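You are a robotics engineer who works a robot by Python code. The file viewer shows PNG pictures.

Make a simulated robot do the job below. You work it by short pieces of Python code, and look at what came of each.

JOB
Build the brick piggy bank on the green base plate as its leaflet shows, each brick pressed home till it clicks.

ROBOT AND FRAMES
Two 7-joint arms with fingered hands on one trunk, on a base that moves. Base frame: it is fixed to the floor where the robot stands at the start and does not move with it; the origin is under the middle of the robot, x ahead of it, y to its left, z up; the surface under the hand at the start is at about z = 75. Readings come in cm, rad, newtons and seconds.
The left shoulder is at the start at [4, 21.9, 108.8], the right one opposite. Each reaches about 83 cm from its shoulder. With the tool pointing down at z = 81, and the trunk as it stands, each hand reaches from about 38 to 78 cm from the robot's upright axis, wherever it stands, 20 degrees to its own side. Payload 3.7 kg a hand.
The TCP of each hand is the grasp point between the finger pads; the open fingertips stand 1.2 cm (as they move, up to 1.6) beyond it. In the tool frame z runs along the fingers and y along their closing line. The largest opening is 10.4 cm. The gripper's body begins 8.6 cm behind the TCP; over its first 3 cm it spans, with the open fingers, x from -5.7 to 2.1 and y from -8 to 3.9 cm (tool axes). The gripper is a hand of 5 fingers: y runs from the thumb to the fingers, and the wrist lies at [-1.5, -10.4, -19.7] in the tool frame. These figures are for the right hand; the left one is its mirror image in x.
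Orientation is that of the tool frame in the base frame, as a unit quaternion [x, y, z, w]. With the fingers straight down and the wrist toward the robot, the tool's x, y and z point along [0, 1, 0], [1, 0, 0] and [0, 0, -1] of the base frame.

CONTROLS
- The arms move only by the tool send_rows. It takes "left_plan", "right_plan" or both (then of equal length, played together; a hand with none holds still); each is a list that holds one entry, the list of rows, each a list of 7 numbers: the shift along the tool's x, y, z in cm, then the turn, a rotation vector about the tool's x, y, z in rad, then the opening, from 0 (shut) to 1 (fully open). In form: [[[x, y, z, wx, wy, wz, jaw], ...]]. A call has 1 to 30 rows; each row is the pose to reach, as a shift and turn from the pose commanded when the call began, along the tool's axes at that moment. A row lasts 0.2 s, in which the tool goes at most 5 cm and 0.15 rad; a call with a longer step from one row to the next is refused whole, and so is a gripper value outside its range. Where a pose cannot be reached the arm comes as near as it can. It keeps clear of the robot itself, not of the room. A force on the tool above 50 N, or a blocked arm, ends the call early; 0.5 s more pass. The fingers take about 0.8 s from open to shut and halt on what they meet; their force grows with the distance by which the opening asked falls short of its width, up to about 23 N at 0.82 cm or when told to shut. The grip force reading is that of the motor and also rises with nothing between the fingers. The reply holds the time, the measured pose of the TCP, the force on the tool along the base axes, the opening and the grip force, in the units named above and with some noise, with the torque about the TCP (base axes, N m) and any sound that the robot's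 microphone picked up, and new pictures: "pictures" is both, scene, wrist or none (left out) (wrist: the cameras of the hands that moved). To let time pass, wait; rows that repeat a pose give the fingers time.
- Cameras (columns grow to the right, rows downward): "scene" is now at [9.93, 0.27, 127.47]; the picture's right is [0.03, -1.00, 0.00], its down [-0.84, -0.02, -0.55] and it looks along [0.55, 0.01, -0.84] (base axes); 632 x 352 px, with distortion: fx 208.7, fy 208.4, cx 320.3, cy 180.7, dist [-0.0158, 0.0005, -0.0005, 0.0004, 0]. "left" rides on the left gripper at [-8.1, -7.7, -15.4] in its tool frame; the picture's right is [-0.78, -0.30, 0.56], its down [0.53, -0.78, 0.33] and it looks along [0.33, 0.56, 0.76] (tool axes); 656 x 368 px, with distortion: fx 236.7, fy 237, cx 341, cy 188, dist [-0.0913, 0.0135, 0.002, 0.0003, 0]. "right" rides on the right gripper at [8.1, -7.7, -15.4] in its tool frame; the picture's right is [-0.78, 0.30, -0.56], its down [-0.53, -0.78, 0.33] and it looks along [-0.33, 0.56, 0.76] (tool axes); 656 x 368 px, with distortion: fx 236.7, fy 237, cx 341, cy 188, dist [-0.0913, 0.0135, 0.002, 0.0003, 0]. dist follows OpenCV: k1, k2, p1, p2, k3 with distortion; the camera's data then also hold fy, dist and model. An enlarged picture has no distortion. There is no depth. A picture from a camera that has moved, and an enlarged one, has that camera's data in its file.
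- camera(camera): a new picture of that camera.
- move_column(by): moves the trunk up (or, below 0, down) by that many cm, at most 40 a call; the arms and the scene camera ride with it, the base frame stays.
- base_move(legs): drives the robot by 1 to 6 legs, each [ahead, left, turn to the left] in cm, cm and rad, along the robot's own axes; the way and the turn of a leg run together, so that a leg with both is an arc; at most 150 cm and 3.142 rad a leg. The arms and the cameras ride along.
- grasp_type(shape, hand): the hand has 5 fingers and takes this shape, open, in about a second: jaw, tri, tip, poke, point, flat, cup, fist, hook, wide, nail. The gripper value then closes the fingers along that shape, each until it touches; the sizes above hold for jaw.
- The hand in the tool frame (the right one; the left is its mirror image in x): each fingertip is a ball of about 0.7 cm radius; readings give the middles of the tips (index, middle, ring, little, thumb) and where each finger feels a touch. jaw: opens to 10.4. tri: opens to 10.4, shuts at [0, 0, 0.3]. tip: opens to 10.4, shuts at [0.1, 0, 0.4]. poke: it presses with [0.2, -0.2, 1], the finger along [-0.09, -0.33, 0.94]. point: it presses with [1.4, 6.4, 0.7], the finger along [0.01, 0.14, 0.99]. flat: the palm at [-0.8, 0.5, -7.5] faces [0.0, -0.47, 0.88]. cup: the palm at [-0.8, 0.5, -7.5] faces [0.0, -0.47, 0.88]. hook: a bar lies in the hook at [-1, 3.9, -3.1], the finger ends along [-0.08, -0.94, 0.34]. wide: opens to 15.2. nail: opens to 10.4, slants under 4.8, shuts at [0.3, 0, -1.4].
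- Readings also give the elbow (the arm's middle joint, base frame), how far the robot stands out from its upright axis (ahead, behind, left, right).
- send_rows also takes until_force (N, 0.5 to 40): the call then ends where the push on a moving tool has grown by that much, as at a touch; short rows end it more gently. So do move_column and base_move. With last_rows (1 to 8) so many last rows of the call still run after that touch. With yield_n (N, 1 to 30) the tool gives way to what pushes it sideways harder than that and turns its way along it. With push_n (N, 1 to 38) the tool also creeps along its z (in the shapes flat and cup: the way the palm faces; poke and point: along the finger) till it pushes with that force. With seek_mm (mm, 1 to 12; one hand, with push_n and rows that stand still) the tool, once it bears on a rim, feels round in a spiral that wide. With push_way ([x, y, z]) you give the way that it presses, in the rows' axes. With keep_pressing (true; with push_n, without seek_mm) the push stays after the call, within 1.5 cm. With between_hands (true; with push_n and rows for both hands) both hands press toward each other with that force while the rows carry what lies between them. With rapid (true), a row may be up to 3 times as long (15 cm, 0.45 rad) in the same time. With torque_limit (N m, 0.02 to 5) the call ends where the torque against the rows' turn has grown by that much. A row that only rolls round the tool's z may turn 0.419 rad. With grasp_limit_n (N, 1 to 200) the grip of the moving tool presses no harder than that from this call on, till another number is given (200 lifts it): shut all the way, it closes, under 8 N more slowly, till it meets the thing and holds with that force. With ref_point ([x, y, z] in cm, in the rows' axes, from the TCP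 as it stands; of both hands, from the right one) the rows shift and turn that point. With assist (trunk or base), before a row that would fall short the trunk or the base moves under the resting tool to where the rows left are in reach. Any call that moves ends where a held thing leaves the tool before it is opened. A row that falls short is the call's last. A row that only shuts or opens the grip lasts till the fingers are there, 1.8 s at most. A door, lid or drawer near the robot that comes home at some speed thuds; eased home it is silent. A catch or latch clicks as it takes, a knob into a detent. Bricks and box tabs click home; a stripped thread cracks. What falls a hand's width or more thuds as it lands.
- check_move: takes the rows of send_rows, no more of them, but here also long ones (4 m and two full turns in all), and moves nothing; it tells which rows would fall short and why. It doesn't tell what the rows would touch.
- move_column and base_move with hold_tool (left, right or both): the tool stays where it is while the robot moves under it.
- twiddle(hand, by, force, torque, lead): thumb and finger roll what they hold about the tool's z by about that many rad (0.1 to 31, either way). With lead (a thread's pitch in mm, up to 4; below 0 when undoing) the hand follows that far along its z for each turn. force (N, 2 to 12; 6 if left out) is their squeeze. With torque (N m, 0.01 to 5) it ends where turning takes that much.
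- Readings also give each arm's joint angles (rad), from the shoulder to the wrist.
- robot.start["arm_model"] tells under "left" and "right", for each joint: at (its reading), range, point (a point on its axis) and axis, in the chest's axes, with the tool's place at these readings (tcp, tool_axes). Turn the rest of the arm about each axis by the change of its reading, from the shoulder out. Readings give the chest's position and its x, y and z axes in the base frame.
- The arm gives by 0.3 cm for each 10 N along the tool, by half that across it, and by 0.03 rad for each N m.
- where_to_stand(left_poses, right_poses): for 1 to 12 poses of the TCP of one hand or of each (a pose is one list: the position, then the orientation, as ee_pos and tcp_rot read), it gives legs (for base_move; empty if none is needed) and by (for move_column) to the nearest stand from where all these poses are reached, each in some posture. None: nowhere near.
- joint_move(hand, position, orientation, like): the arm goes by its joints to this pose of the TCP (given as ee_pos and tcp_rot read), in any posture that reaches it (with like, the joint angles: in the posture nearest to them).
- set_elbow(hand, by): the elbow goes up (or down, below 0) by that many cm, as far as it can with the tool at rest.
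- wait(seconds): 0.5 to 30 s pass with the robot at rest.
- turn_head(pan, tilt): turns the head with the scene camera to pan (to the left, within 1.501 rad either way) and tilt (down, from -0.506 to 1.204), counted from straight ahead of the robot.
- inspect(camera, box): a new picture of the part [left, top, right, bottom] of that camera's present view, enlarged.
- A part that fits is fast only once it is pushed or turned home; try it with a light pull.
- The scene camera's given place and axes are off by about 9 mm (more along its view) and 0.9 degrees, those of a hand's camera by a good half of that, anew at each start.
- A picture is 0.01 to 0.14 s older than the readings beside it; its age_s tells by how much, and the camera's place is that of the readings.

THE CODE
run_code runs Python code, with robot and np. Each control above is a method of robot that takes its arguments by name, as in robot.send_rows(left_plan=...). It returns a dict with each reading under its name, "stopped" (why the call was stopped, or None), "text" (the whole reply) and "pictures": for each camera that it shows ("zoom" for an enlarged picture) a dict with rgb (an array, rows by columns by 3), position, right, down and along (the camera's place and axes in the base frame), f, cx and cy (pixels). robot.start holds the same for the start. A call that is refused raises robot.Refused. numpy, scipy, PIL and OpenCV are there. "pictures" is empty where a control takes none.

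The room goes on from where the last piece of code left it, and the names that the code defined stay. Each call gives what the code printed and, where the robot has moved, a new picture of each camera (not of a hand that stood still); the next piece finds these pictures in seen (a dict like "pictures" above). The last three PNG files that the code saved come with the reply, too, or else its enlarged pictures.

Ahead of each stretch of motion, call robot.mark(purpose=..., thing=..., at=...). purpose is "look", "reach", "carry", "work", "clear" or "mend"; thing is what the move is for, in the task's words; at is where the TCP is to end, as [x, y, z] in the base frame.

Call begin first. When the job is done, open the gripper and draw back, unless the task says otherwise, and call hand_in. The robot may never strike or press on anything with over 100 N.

Request:
begin()

```text
The code runs in /workdir/runs/start0.
clock: 0.0
left_ee_pos: [42.06, 25.44, 102.58]
left_tcp_rot: [0.707, 0.707, 0.0, -0.001]
left_ft_force: [0.0, 0.2, 0.4]
left_ft_torque: [0.03, -0.01, 0.04]
left_width: 10.39
left_grip_force: 0.0
left_shape: jaw
left_fingertips: [[-0.54, 5.7, 0.29], [1.14, 5.88, 0.46], [2.81, 6.01, 0.01], [4.34, 5.7, -1.86], [-0.07, -5.88, 0.25]]
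left_joint angles: [1.131, 0.892, -0.452, 2.21, 1.143, -2.011, 0.859]
left_elbow: [23.35, 46.13, 101.74]
right_ee_pos: [47.55, -12.63, 100.23]
right_tcp_rot: [0.708, 0.707, -0.001, -0.001]
right_ft_force: [0.3, -0.3, -0.2]
right_ft_torque: [-0.01, 0.0, 0.0]
right_width: 10.34
right_grip_force: 0.1
right_shape: jaw
right_fingertips: [[0.58, 5.89, 0.35], [-1.12, 5.99, 0.37], [-2.84, 5.93, -0.04], [-4.3, 5.72, -1.87], [-0.04, -5.88, 0.22]]
right_joint angles: [1.489, 0.658, -1.073, 2.032, -2.077, 1.806, -1.974]
right_elbow: [30.12, -39.89, 107.31]
trunk travel left (down, up): [-32.5, 14.6]
robot x, y, heading: [-0.44, -0.2, 0.0]
stands out: [55.1, 38.7, 54.0, 47.2]
chest position: [0.22, 0.02, 108.65]
chest axes: [[1.0, 0.0, -0.0017], [0.0, 1.0, -0.0005], [0.0017, 0.0005, 1.0]]
head pan, tilt: [0.026, 0.991]
at 0 s; pictures: scene, right, left
```

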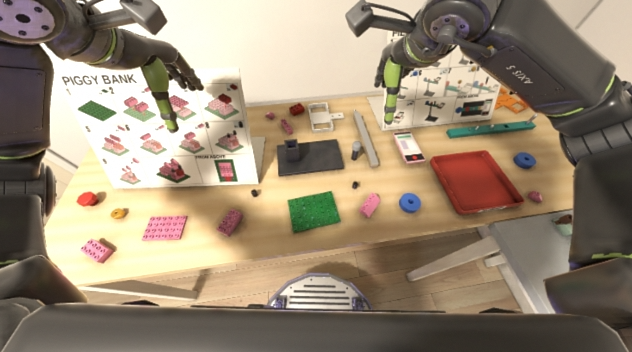

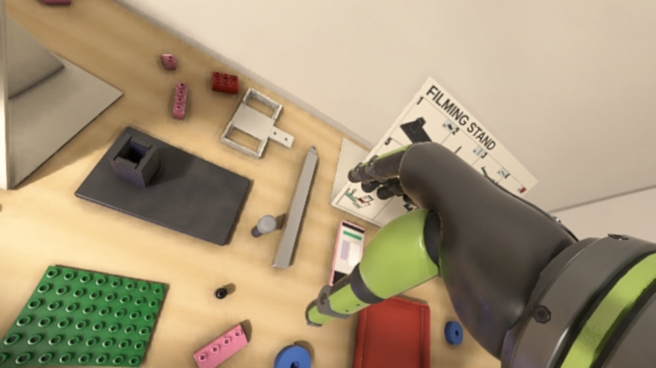

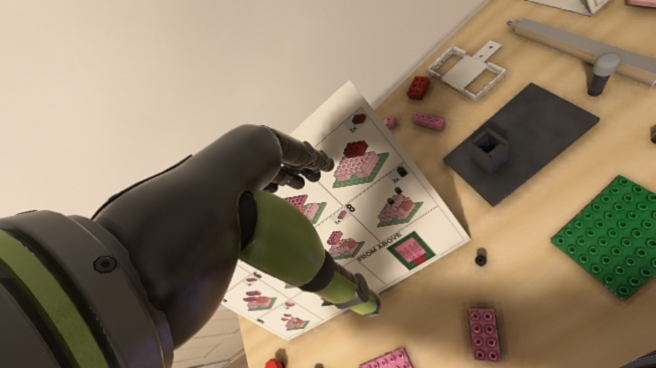

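```python
import numpy as np, cv2
from PIL import Image
def sv(p,name):
    Image.fromarray(p['rgb']).save(name)
r=robot.inspect(camera='scene',box=[55,60,265,195]); print(r['text']); print(r['pictures']['zoom'].keys(), r['pictures']['zoom']['rgb'].shape)
sv(r['pictures']['zoom'],'a.png')
r=robot.inspect(camera='scene',box=[60,175,270,280]); sv(r['pictures']['zoom'],'b.png')
r=robot.inspect(camera='scene',box=[230,90,440,240]); sv(r['pictures']['zoom'],'c.png')
print(robot.start.keys()); print(robot.start['arm_model'])
```

```text
2.52 times; it has an f, cx and cy of its own
dict_keys(['position', 'right', 'down', 'along', 'f', 'cx', 'cy', 'age_s', 'rgb']) (351, 632, 3)
dict_keys(['stopped', 'text', 'clock', 'left_ee_pos', 'left_tcp_rot', 'left_ft_force', 'left_ft_torque', 'left_width', 'left_grip_force', 'left_shape', 'left_fingertips', 'left_joint angles', 'left_elbow', 'right_ee_pos', 'right_tcp_rot', 'right_ft_force', 'right_ft_torque', 'right_width', 'right_grip_force', 'right_shape', 'right_fingertips', 'right_joint angles', 'right_elbow', 'trunk travel left (down, up)', 'robot x, y, heading', 'stands out', 'chest position', 'chest axes', 'head pan, tilt', 'pictures', 'arm_model'])
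{'left': {'at': [1.13045, 0.89256, -0.45239, 2.20994, 1.14284, -2.01027, 0.85853], 'range': [[-1.15192, 2.96706], [-0.40143, 2.56563], [-2.56563, 2.56563], [0.03491, 2.51327], [-2.86234, 2.86234], [-2.00713, 2.00713], [-3.00197, 3.00197]], 'point': [[3.82, 15.0, 0.07], [3.82, 21.86, 0.08], [9.22, 29.27, -2.45], [23.21, 46.01, -7.02], [26.96, 40.51, -0.13], [31.25, 26.88, 13.73], [34.57, 26.88, 9.34]], 'axis': [[0.0, -1.0, -0.0005], [0.4247, -0.0005, 0.9053], [-0.568, -0.7788, 0.266], [0.4484, -0.5639, -0.6935], [-0.2151, 0.685, -0.696], [-0.6033, -0.6537, -0.4569], [-0.6035, -0.0004, 0.7974]], 'slides': [False, False, False, False, False, False, False], 'tcp': [41.73, 25.38, -5.97], 'tool_axes': [[-0.0004, 1.0, 0.0002], [1.0, 0.0004, 0.0021], [0.0021, 0.0002, -1.0]]}, 'right': {'at': [1.48946, 0.65869, -1.07303, 2.03191, -2.07729, 1.80589, -1.97362], 'range': [[-1.15192, 2.96706], [-0.40143, 2.56563], [-2.56563, 2.56563], [0.03491, 2.51327], [-2.86234, 2.86234], [-2.00713, 2.00713], [-3.00197, 3.00197]], 'point': [[3.82, -15.12, 0.06], [3.82, -21.97, 0.05], [11.32, -27.8, -0.55], [29.97, -40.0, -1.09], [33.42, -32.09, 3.09], [36.68, -14.29, 11.38], [40.0, -14.29, 6.99]], 'axis': [[0.0, -1.0, -0.0005], [-0.0796, 0.0005, -0.9968], [0.7883, -0.612, -0.0633], [-0.2214, -0.378, 0.8989], [0.1634, 0.8944, 0.4164], [-0.7333, 0.3924, -0.5552], [0.6038, 0.0003, -0.7972]], 'slides': [False, False, False, False, False, False, False], 'tcp': [47.17, -12.78, -8.32], 'tool_axes': [[0.0001, 1.0, 0.0005], [1.0, -0.0001, 0.0024], [0.0024, 0.0005, -1.0]]}}
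at 0 s; pictures: a.png, b.png, c.png
```

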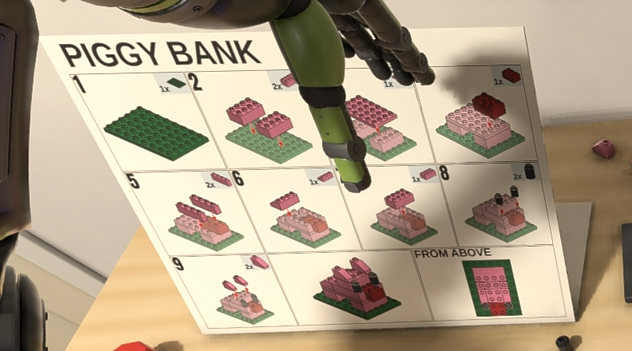

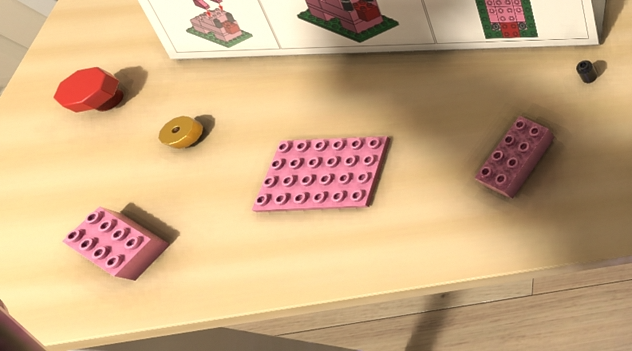

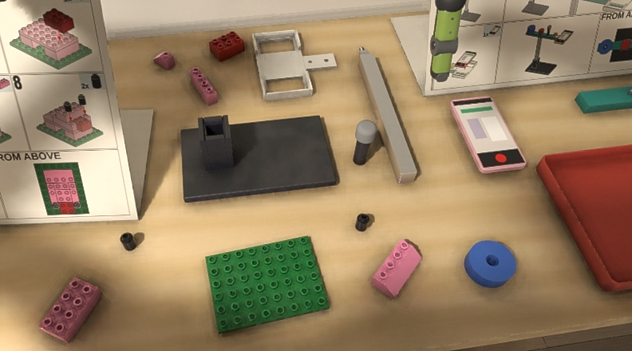

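```python
def zoom(cam,box,name=None,scale=1):
    r=robot.inspect(camera=cam,box=[float(b) for b in box]); p=r['pictures']['zoom']
    if name:
        im=Image.fromarray(p['rgb'])
        if scale!=1: im=im.resize((int(im.width*scale),int(im.height*scale)),Image.LANCZOS)
        im.save(name)
    return p
zoom('scene',[70,82,170,135],'a.png',2);zoom('scene',[155,80,255,135],'b.png',2);zoom('scene',[85,115,185,170],'c.png',2)
```

```text
at 0 s; pictures: a.png, b.png, c.png
```

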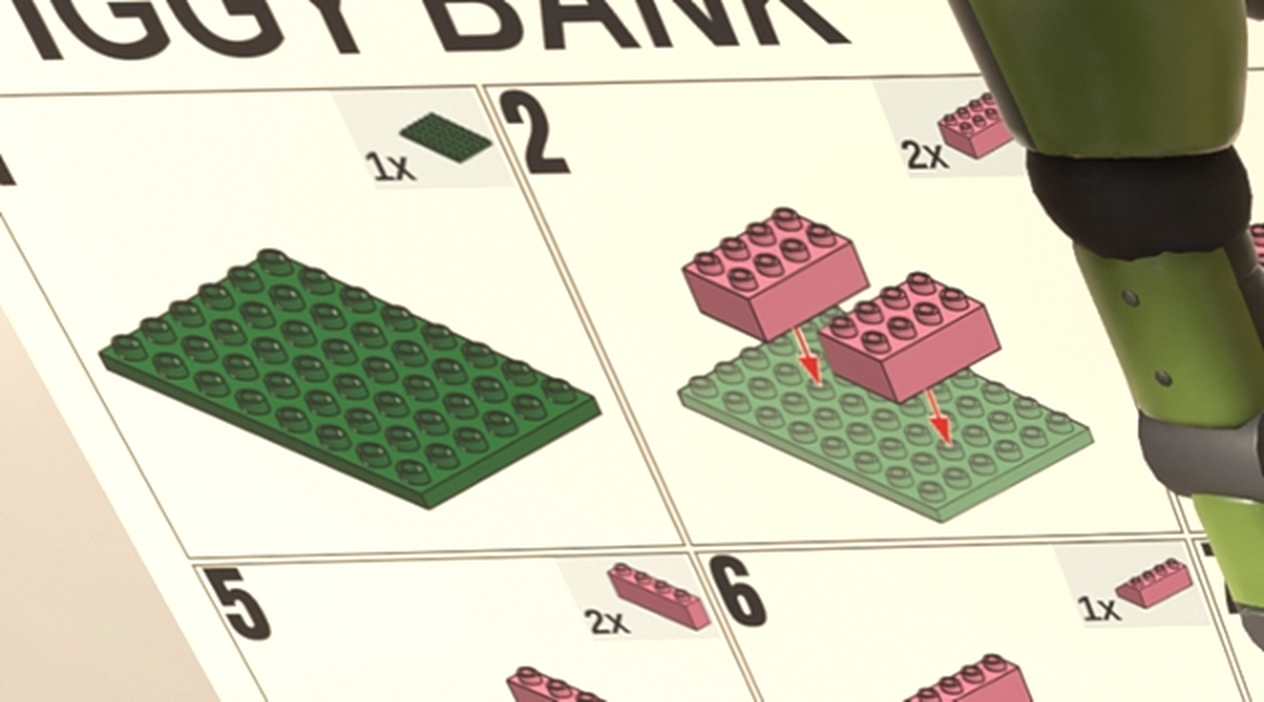

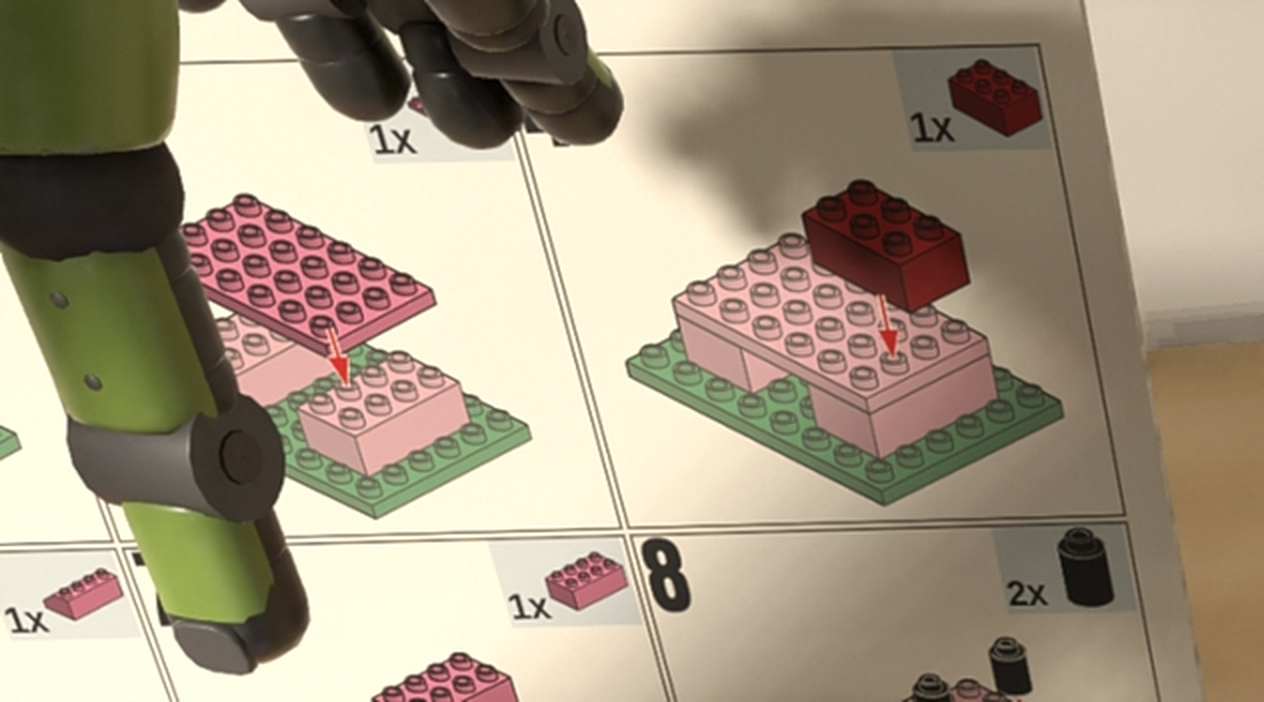

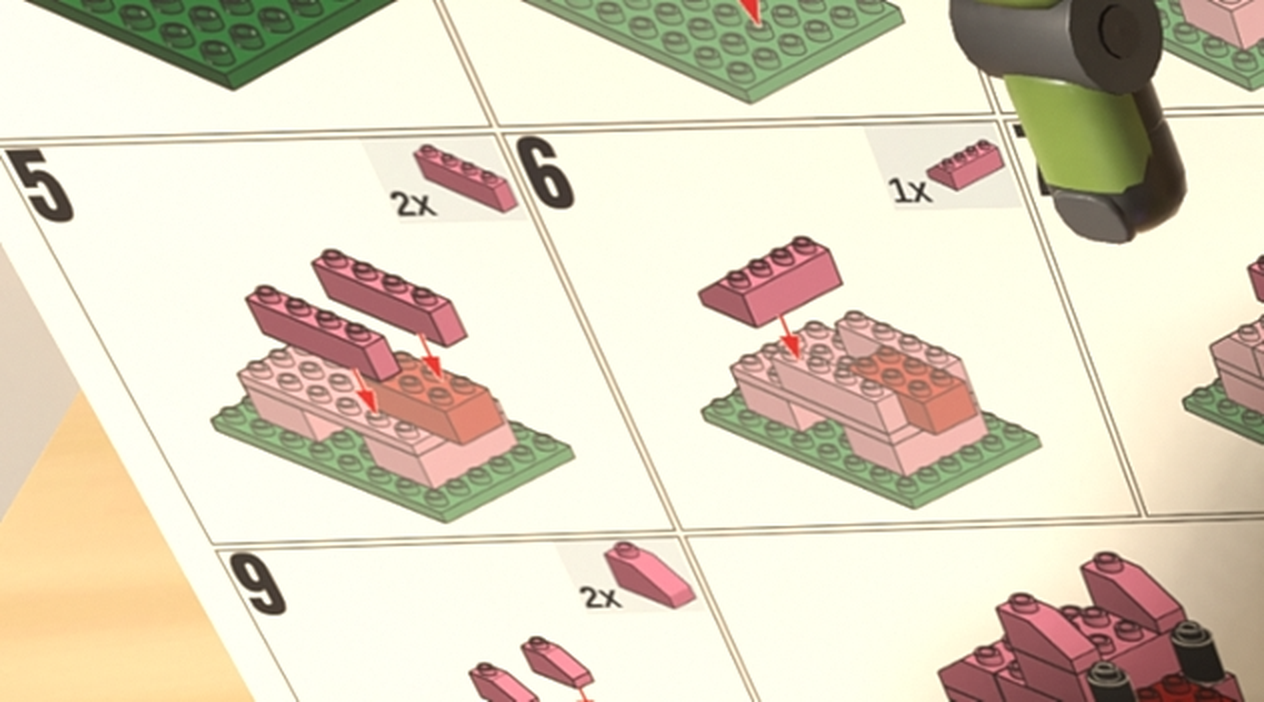

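```python
zoom('scene',[160,110,260,165],'a.png',2);zoom('scene',[100,145,200,195],'b.png',2);zoom('scene',[160,145,260,195],'c.png',2)
```

```text
at 0 s; pictures: a.png, b.png, c.png
```

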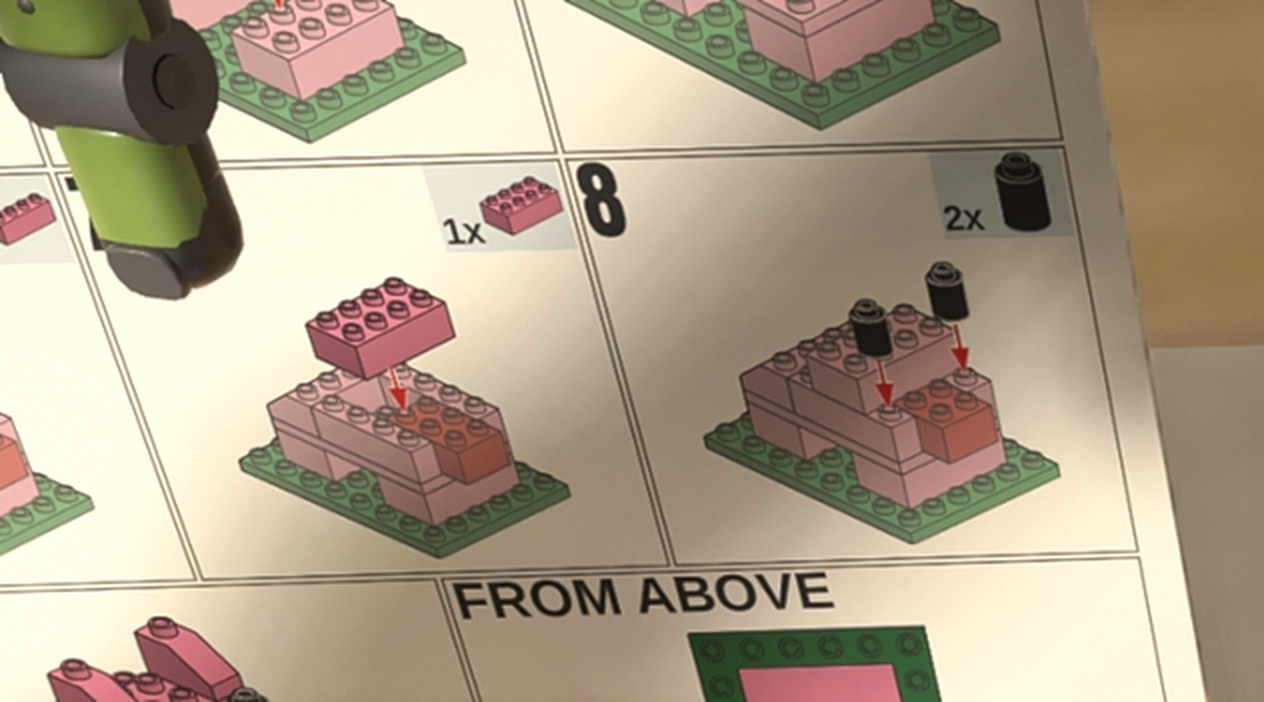

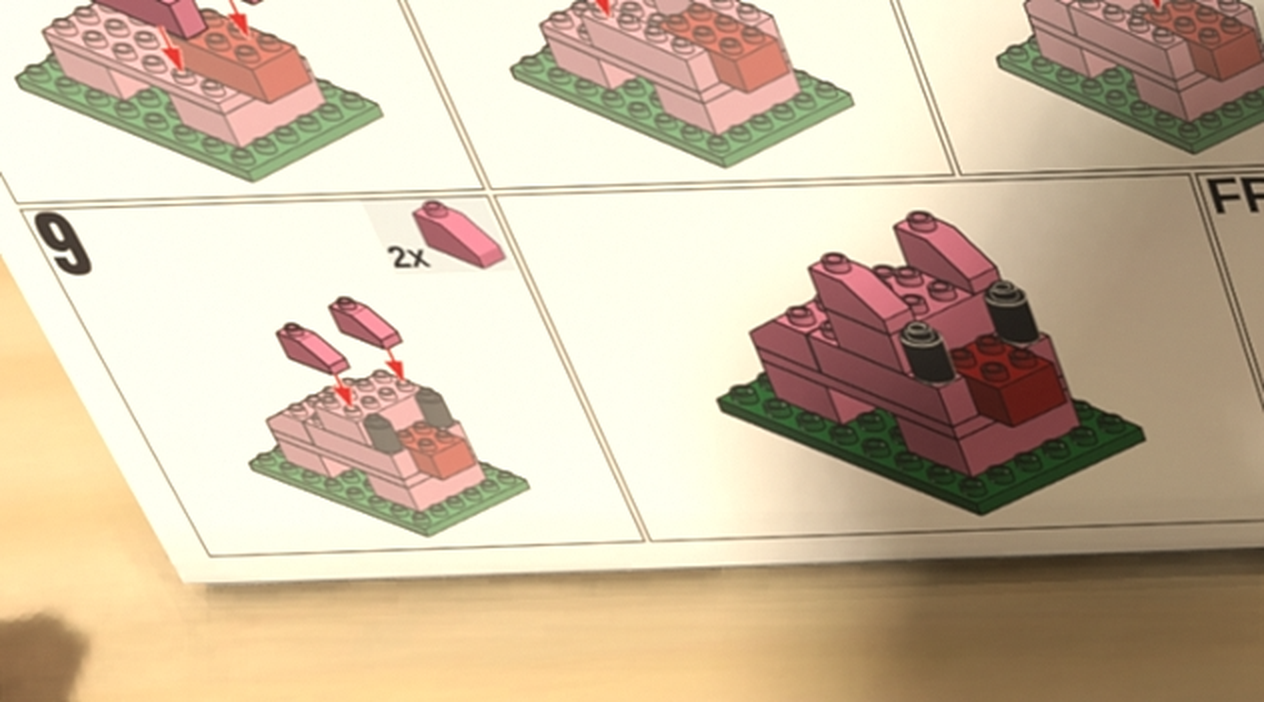

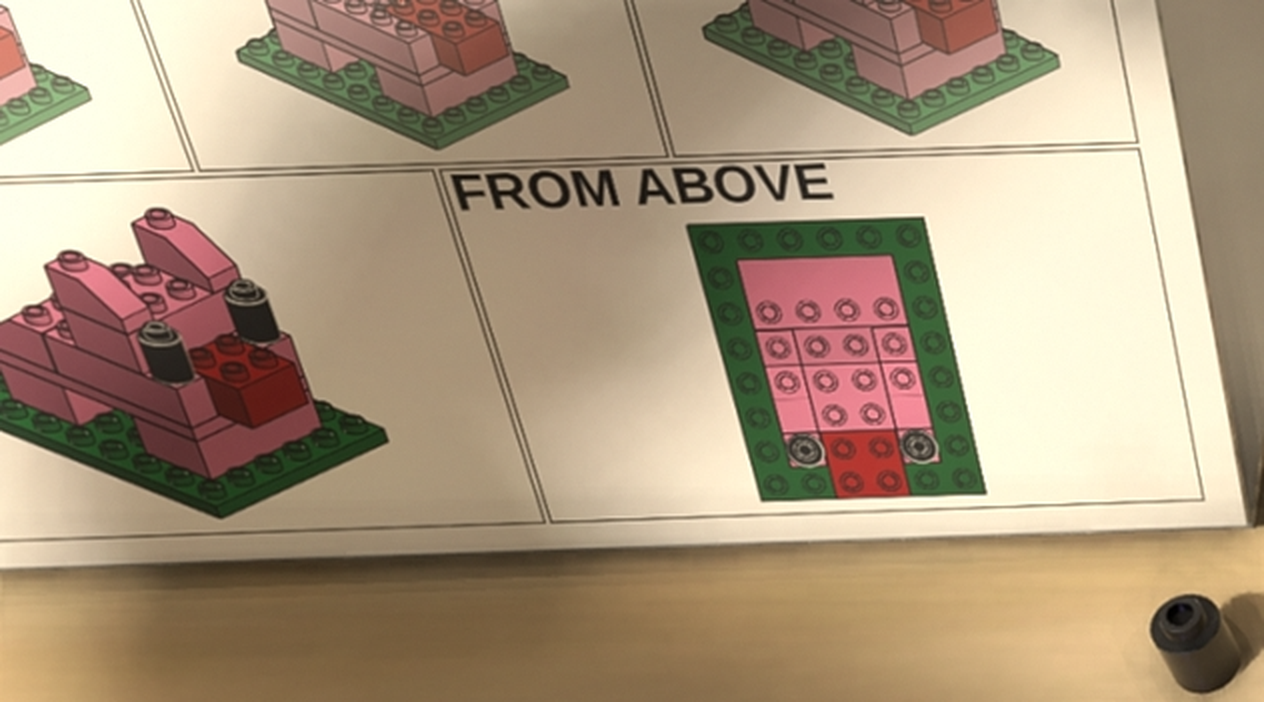

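```python
zoom('scene',[430,80,610,230],'a.png',2);zoom('right',[0,0,260,146],'b.png',2);zoom('scene',[240,90,340,146],'c.png',2)
```

```text
at 0 s; pictures: a.png, b.png, c.png
```

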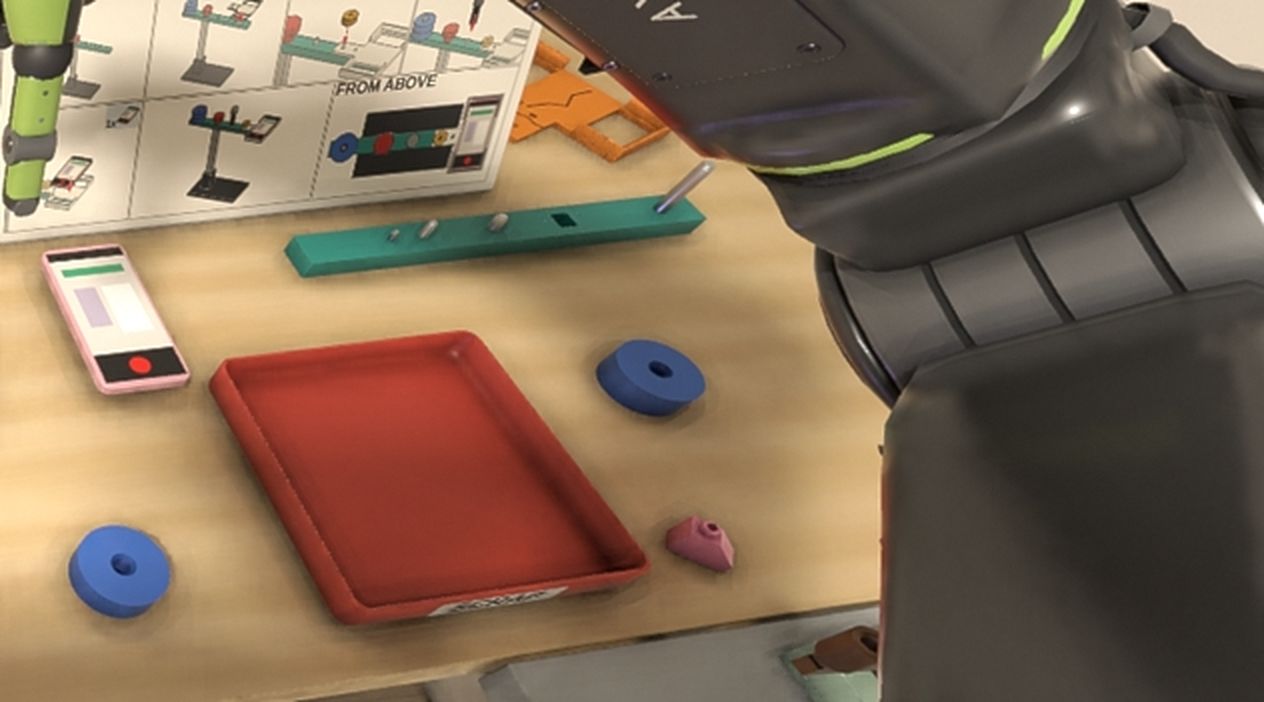

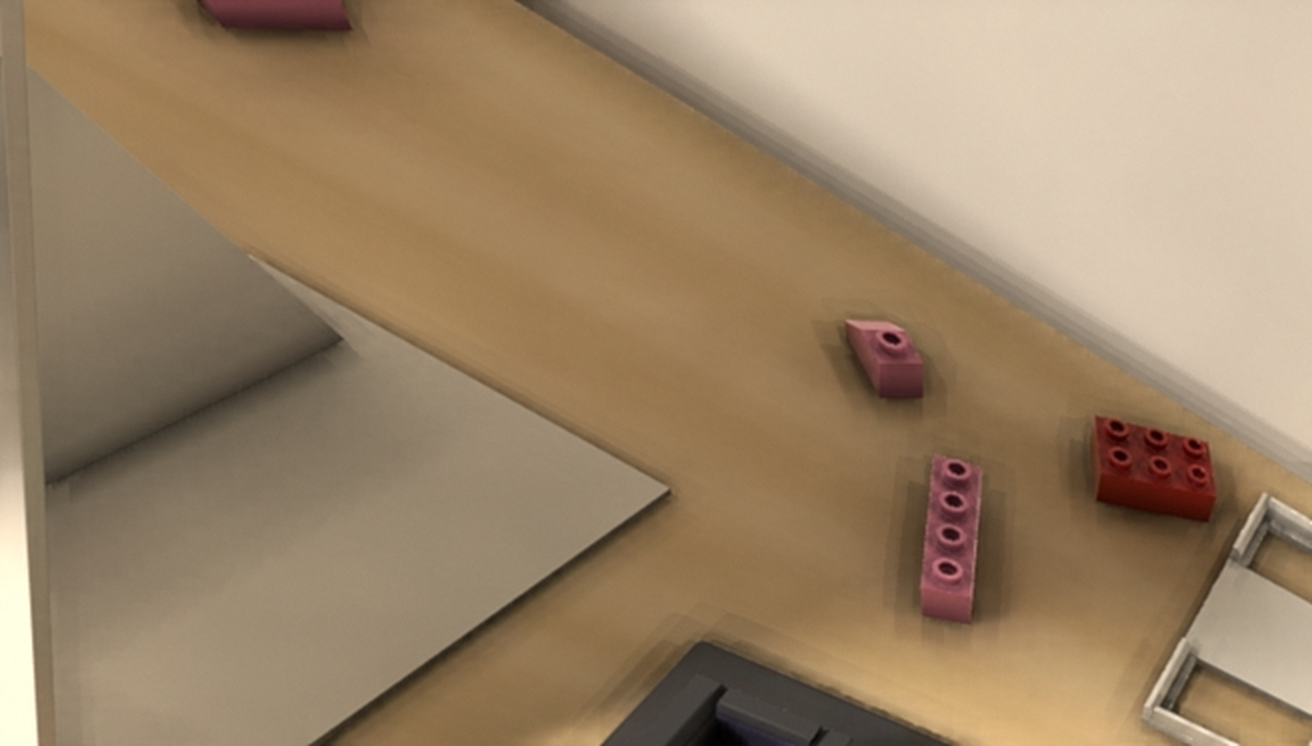

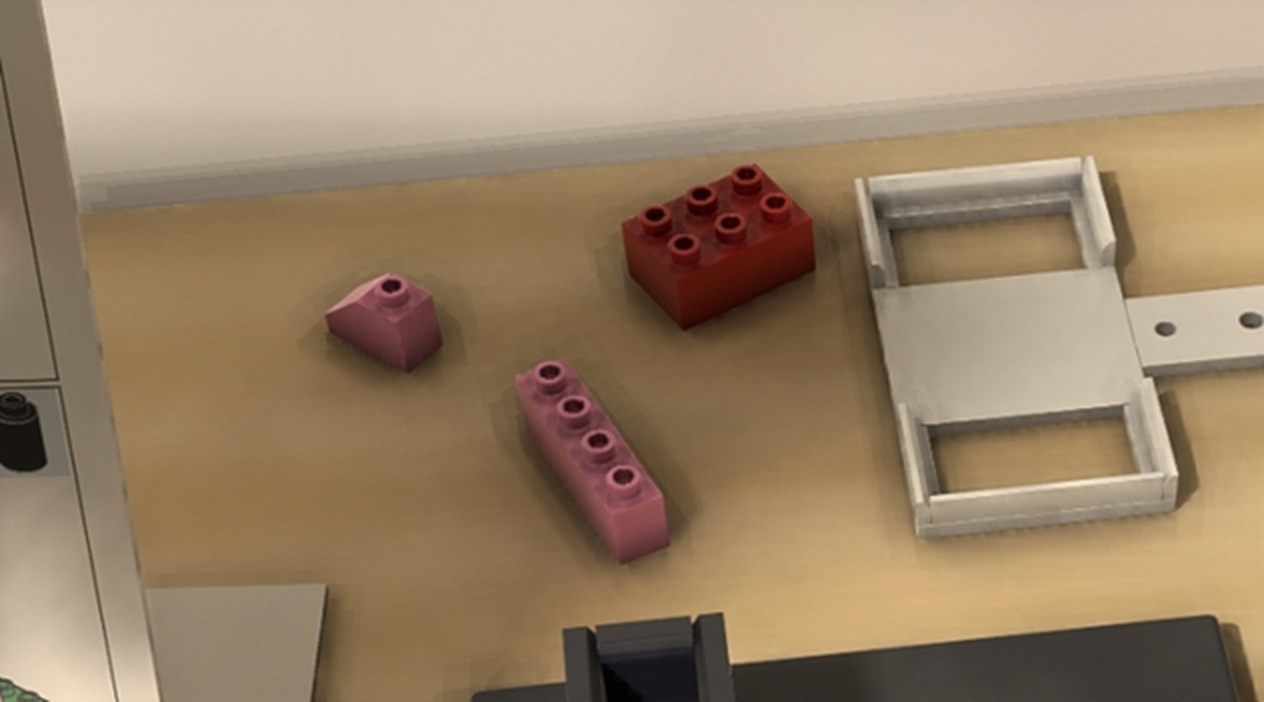

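```python
from scipy.spatial.transform import Rotation as Rot
np.set_printoptions(precision=2,suppress=True,linewidth=150)
S0=robot.start['pictures']
for k,v in S0.items(): print(k,{a:b for a,b in v.items() if a!='rgb'})
def ray(p,u,v):
    fy=p.get('fy',p['f'])
    if p.get('dist') is not None:
        K=np.array([[p['f'],0,p['cx']],[0,fy,p['cy']],[0,0,1]])
        x,y=cv2.undistortPoints(np.array([[[u,v]]],float),K,np.array(p['dist'],float))[0,0]
    else: x,y=(u-p['cx'])/p['f'],(v-p['cy'])/fy
    d=x*np.array(p['right'])+y*np.array(p['down'])+np.array(p['along'])
    return np.array(p['position'],float),d
def hit(p,u,v,z):
    o,d=ray(p,u,v); return o+d*(z-o[2])/d[2]
def proj(p,P):
    P=np.atleast_2d(P)-np.array(p['position']); 
    c=np.stack([P@np.array(p['right']),P@np.array(p['down']),P@np.array(p['along'])],1)
    x=c[:,0]/c[:,2];y=c[:,1]/c[:,2]
    if p.get('dist') is not None:
        k1,k2,p1,p2,k3=p['dist'];r2=x*x+y*y;g=1+k1*r2+k2*r2**2+k3*r2**3
        x,y=x*g+2*p1*x*y+p2*(r2+2*x*x),y*g+p1*(r2+2*y*y)+2*p2*x*y
    return np.stack([x*p['f']+p['cx'],y*p.get('fy',p['f'])+p['cy']],1)
sc=S0['scene']
for n,(u,v,z) in dict(A=(97,248,77),B=(230,221,77),plate=(165,228,75.6),k1=(255,192,77),k2=(355,184,77),slope=(371,204,77),b14=(286,125,77),ear1=(270,115,77),red=(297,107,77),ear2=(535,195,77),g0=(288,200,75.5),g1=(332,191,75.5),g2=(340,221,75.5),g3=(294,232,75.5),
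   lf0=(111,188,75),lf1=(259,182,75),lf2=(265,138,75),tab0=(85,284,75),tab1=(480,226,75),tabfar0=(247,106,75),tabfar1=(366,96,75),tabL=(45,222,75),tabL2=(88,150,75)).items(): print(n,hit(sc,u,v,z))
print('hidden',hit(S0['right'],55,2,75))
```

```text
scene {'position': array([  9.93,   0.27, 127.47]), 'right': array([ 0.03, -1.  ,  0.  ]), 'down': array([-0.84, -0.02, -0.55]), 'along': array([ 0.55,  0.01, -0.84]), 'f': 208.7, 'cx': 320.3, 'cy': 180.7, 'fy': 208.4, 'dist': array([-0.02,  0.  , -0.  ,  0.  ,  0.  ]), 'model': 'radial', 'age_s': 0.032}
right {'position': array([ 39.87,  -4.47, 115.63]), 'right': array([ 0.3 , -0.78,  0.56]), 'down': array([-0.78, -0.53, -0.33]), 'along': array([ 0.56, -0.34, -0.76]), 'f': 236.7, 'cx': 341.0, 'cy': 188.0, 'fy': 237.0, 'dist': array([-0.09,  0.01,  0.  ,  0.  ,  0.  ]), 'model': 'radial', 'age_s': 0.046}
left {'position': array([ 34.3 ,  17.43, 117.9 ]), 'right': array([-0.3 , -0.78, -0.55]), 'down': array([-0.78,  0.53, -0.33]), 'along': array([ 0.55,  0.33, -0.76]), 'f': 236.7, 'cx': 341.0, 'cy': 188.0, 'fy': 237.0, 'dist': array([-0.09,  0.01,  0.  ,  0.  ,  0.  ]), 'model': 'radial', 'age_s': 0.037}
A [21.83 54.75 77.  ]
B [29.82 24.02 77.  ]
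plate [27.9  41.24 75.6 ]
k1 [38.57 19.26 77.  ]
k2 [41.99 -8.82 77.  ]
slope [ 35.71 -12.73  77.  ]
b14 [65.84 13.76 77.  ]
ear1 [70.97 20.22 77.  ]
red [75.74 10.78 77.  ]
ear2 [ 39.64 -59.23  77.  ]
g0 [37.1  10.04 75.5 ]
g1 [40.37 -2.31 75.5 ]
g2 [31.24 -4.39 75.5 ]
g3 [27.91  7.48 75.5 ]
lf0 [39.82 63.48 75.  ]
lf1 [43.18 19.49 75.  ]
lf2 [61.34 20.83 75.  ]
tab0 [14.1  54.77 75.  ]
tab1 [ 30.92 -41.55  75.  ]
tabfar0 [78.5  30.95 75.  ]
tabfar1 [ 86.17 -16.46  75.  ]
tabL [28.59 75.85 75.  ]
tabL2 [54.41 80.36 75.  ]
hidden [67.83 37.03 75.  ]
at 0 s; pictures: none, as the robot has not moved
```

```python
def tri(obs):
    A=np.zeros((3,3));b=np.zeros(3)
    for p,u,v in obs:
        o,d=ray(p,u,v);d=d/np.linalg.norm(d);M=np.eye(3)-np.outer(d,d);A+=M;b+=M@o
    X=np.linalg.solve(A,b)
    return X,[np.round(proj(p,X)[0]-[u,v],1) for p,u,v in obs]
print('leaflet top right',tri([(sc,240,68),(S0['left'],350,80)]))
print('leaflet bottom right',tri([(sc,259,182),(S0['left'],470,240),(S0['right'],7,189)]))
print('filming top left',hit(S0['right'],430,77,100), hit(sc,383,131,75),hit(sc,493,120,75),hit(sc,367,97,75))
print('black post',tri([(sc,291,143),(S0['left'],487,143),(S0['right'],131,152)]))
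print('mic',tri([(sc,356,146),(S0['left'],606,65),(S0['right'],266,223)]))
AM=robot.start['arm_model']
def fk(h,q,full=False):
    m=AM[h];R=np.eye(3);t=np.zeros(3);pts=[];axs=[]
    for i in range(7):
        a=np.array(m['axis'][i]);a=a/np.linalg.norm(a);p=np.array(m['point'][i])
        pts.append(R@p+t);axs.append(R@a)
        Ri=Rot.from_rotvec(a*(q[i]-m['at'][i])).as_matrix()
        t=R@(p-Ri@p)+t;R=R@Ri
    P=R@np.array(m['tcp'])+t;Rt=R@np.array(m['tool_axes']).T
    return (P,Rt,np.array(pts),np.array(axs)) if full else (P,Rt)
print(fk('left',AM['left']['at']))
for k in robot.start:
    if k not in('pictures','arm_model','text'): print(k,type(robot.start[k]))
zoom('left',[200,230,420,368],'a.png',2);zoom('scene',[0,0,316,176],'b.png',2);zoom('scene',[316,0,632,176],'c.png',2)
```

```text
leaflet top right (array([ 54.6 ,  18.75, 103.45]), [array([ 0.3, -1.5]), array([1. , 3.1])])
leaflet bottom right (array([41.68, 18.07, 76.98]), [array([2.3, 0.8]), array([0.4, 1.5]), array([-4.4, -5.3])])
filming top left [ 82.73 -19.92 100.  ] [ 65.92 -20.6   75.  ] [ 73.15 -62.98  75.  ] [ 85.51 -16.8   75.  ]
black post (array([50.5 ,  8.87, 84.16]), [array([2.5, 0.4]), array([1. , 2.9]), array([-2.8, -6.2])])
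mic (array([51.49, -9.49, 82.88]), [array([ 2.1, -0.8]), array([1.2, 2.7]), array([-2.5, -3. ])])
(array([41.73, 25.38, -5.97]), array([[-0.,  1.,  0.],
       [ 1.,  0.,  0.],
       [ 0.,  0., -1.]]))
stopped <class 'NoneType'>
clock <class 'float'>
left_ee_pos <class 'list'>
left_tcp_rot <class 'list'>
left_ft_force <class 'list'>
left_ft_torque <class 'list'>
left_width <class 'float'>
left_grip_force <class 'float'>
left_shape <class 'str'>
left_fingertips <class 'list'>
left_joint angles <class 'list'>
left_elbow <class 'list'>
right_ee_pos <class 'list'>
right_tcp_rot <class 'list'>
right_ft_force <class 'list'>
right_ft_torque <class 'list'>
right_width <class 'float'>
right_grip_force <class 'float'>
right_shape <class 'str'>
right_fingertips <class 'list'>
right_joint angles <class 'list'>
right_elbow <class 'list'>
trunk travel left (down, up) <class 'list'>
robot x, y, heading <class 'list'>
stands out <class 'list'>
chest position <class 'list'>
chest axes <class 'list'>
head pan, tilt <class 'list'>
at 0 s; pictures: a.png, b.png, c.png
```

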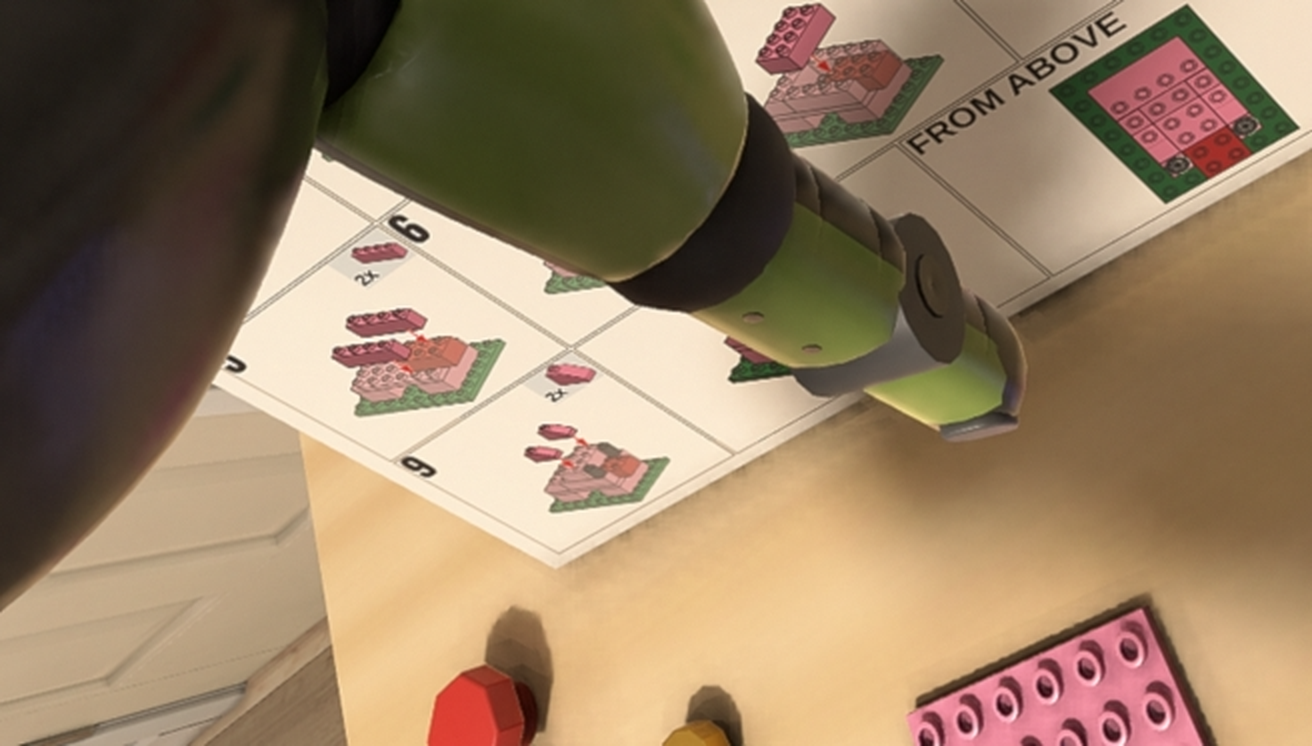

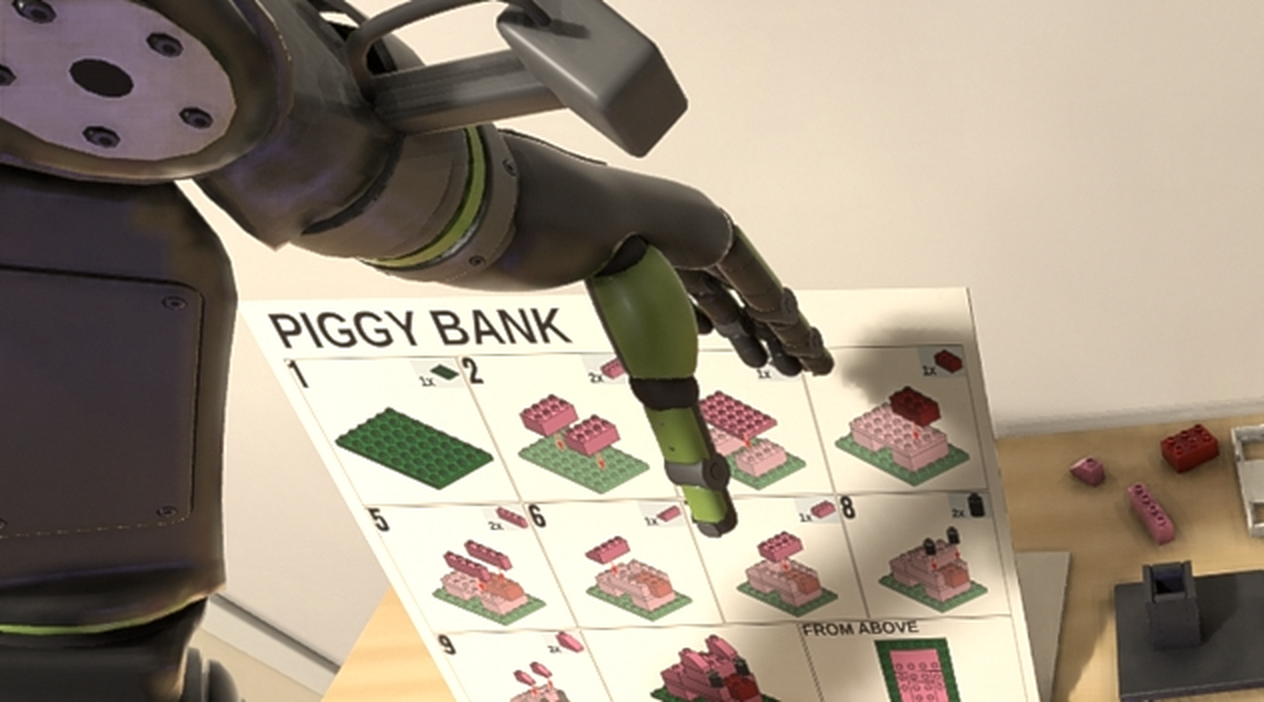

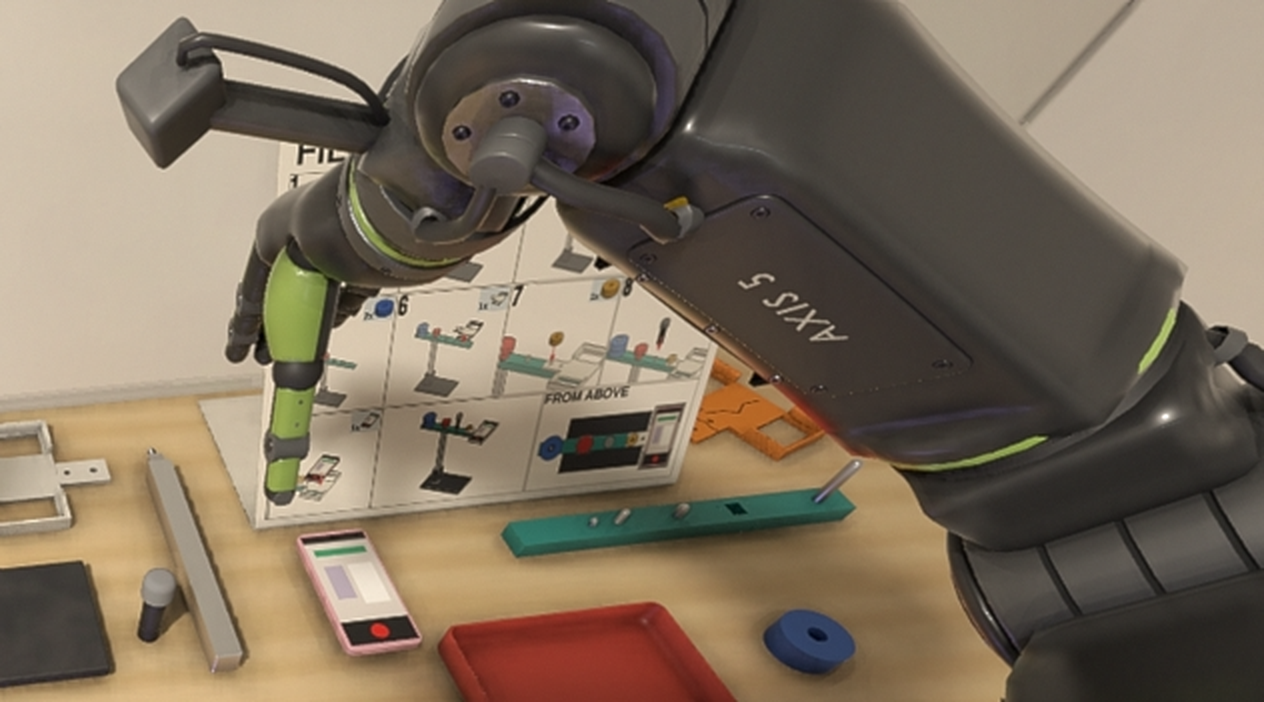

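```python
Z={}
Z['s0']=zoom('scene',[262,182,367,240],'a.png',2)
Z['r0']=zoom('right',[0,255,200,368],'b.png',2)
Z['l0']=zoom('left',[440,170,656,310],'c.png',2)
for k,v in Z.items(): print(k,{a:b for a,b in v.items() if a!='rgb'},v['rgb'].shape)
```

```text
s0 {'position': array([  9.93,   0.27, 127.47]), 'right': array([ 0.03, -1.  ,  0.  ]), 'down': array([-0.84, -0.02, -0.55]), 'along': array([ 0.55,  0.01, -0.84]), 'f': 1252.3, 'cx': 350.9, 'cy': -7.4, 'age_s': 0.032} (351, 632, 3)
r0 {'position': array([ 39.87,  -4.47, 115.63]), 'right': array([ 0.3 , -0.78,  0.56]), 'down': array([-0.78, -0.53, -0.33]), 'along': array([ 0.56, -0.34, -0.76]), 'f': 606.6, 'cx': 1032.2, 'cy': -171.3, 'age_s': 0.046} (373, 656, 3)
l0 {'position': array([ 34.3 ,  17.43, 117.9 ]), 'right': array([-0.3 , -0.78, -0.55]), 'down': array([-0.78,  0.53, -0.33]), 'along': array([ 0.55,  0.33, -0.76]), 'f': 540.2, 'cx': -207.6, 'cy': 50.7, 'age_s': 0.037} (373, 656, 3)
at 0 s; pictures: a.png, b.png, c.png
```

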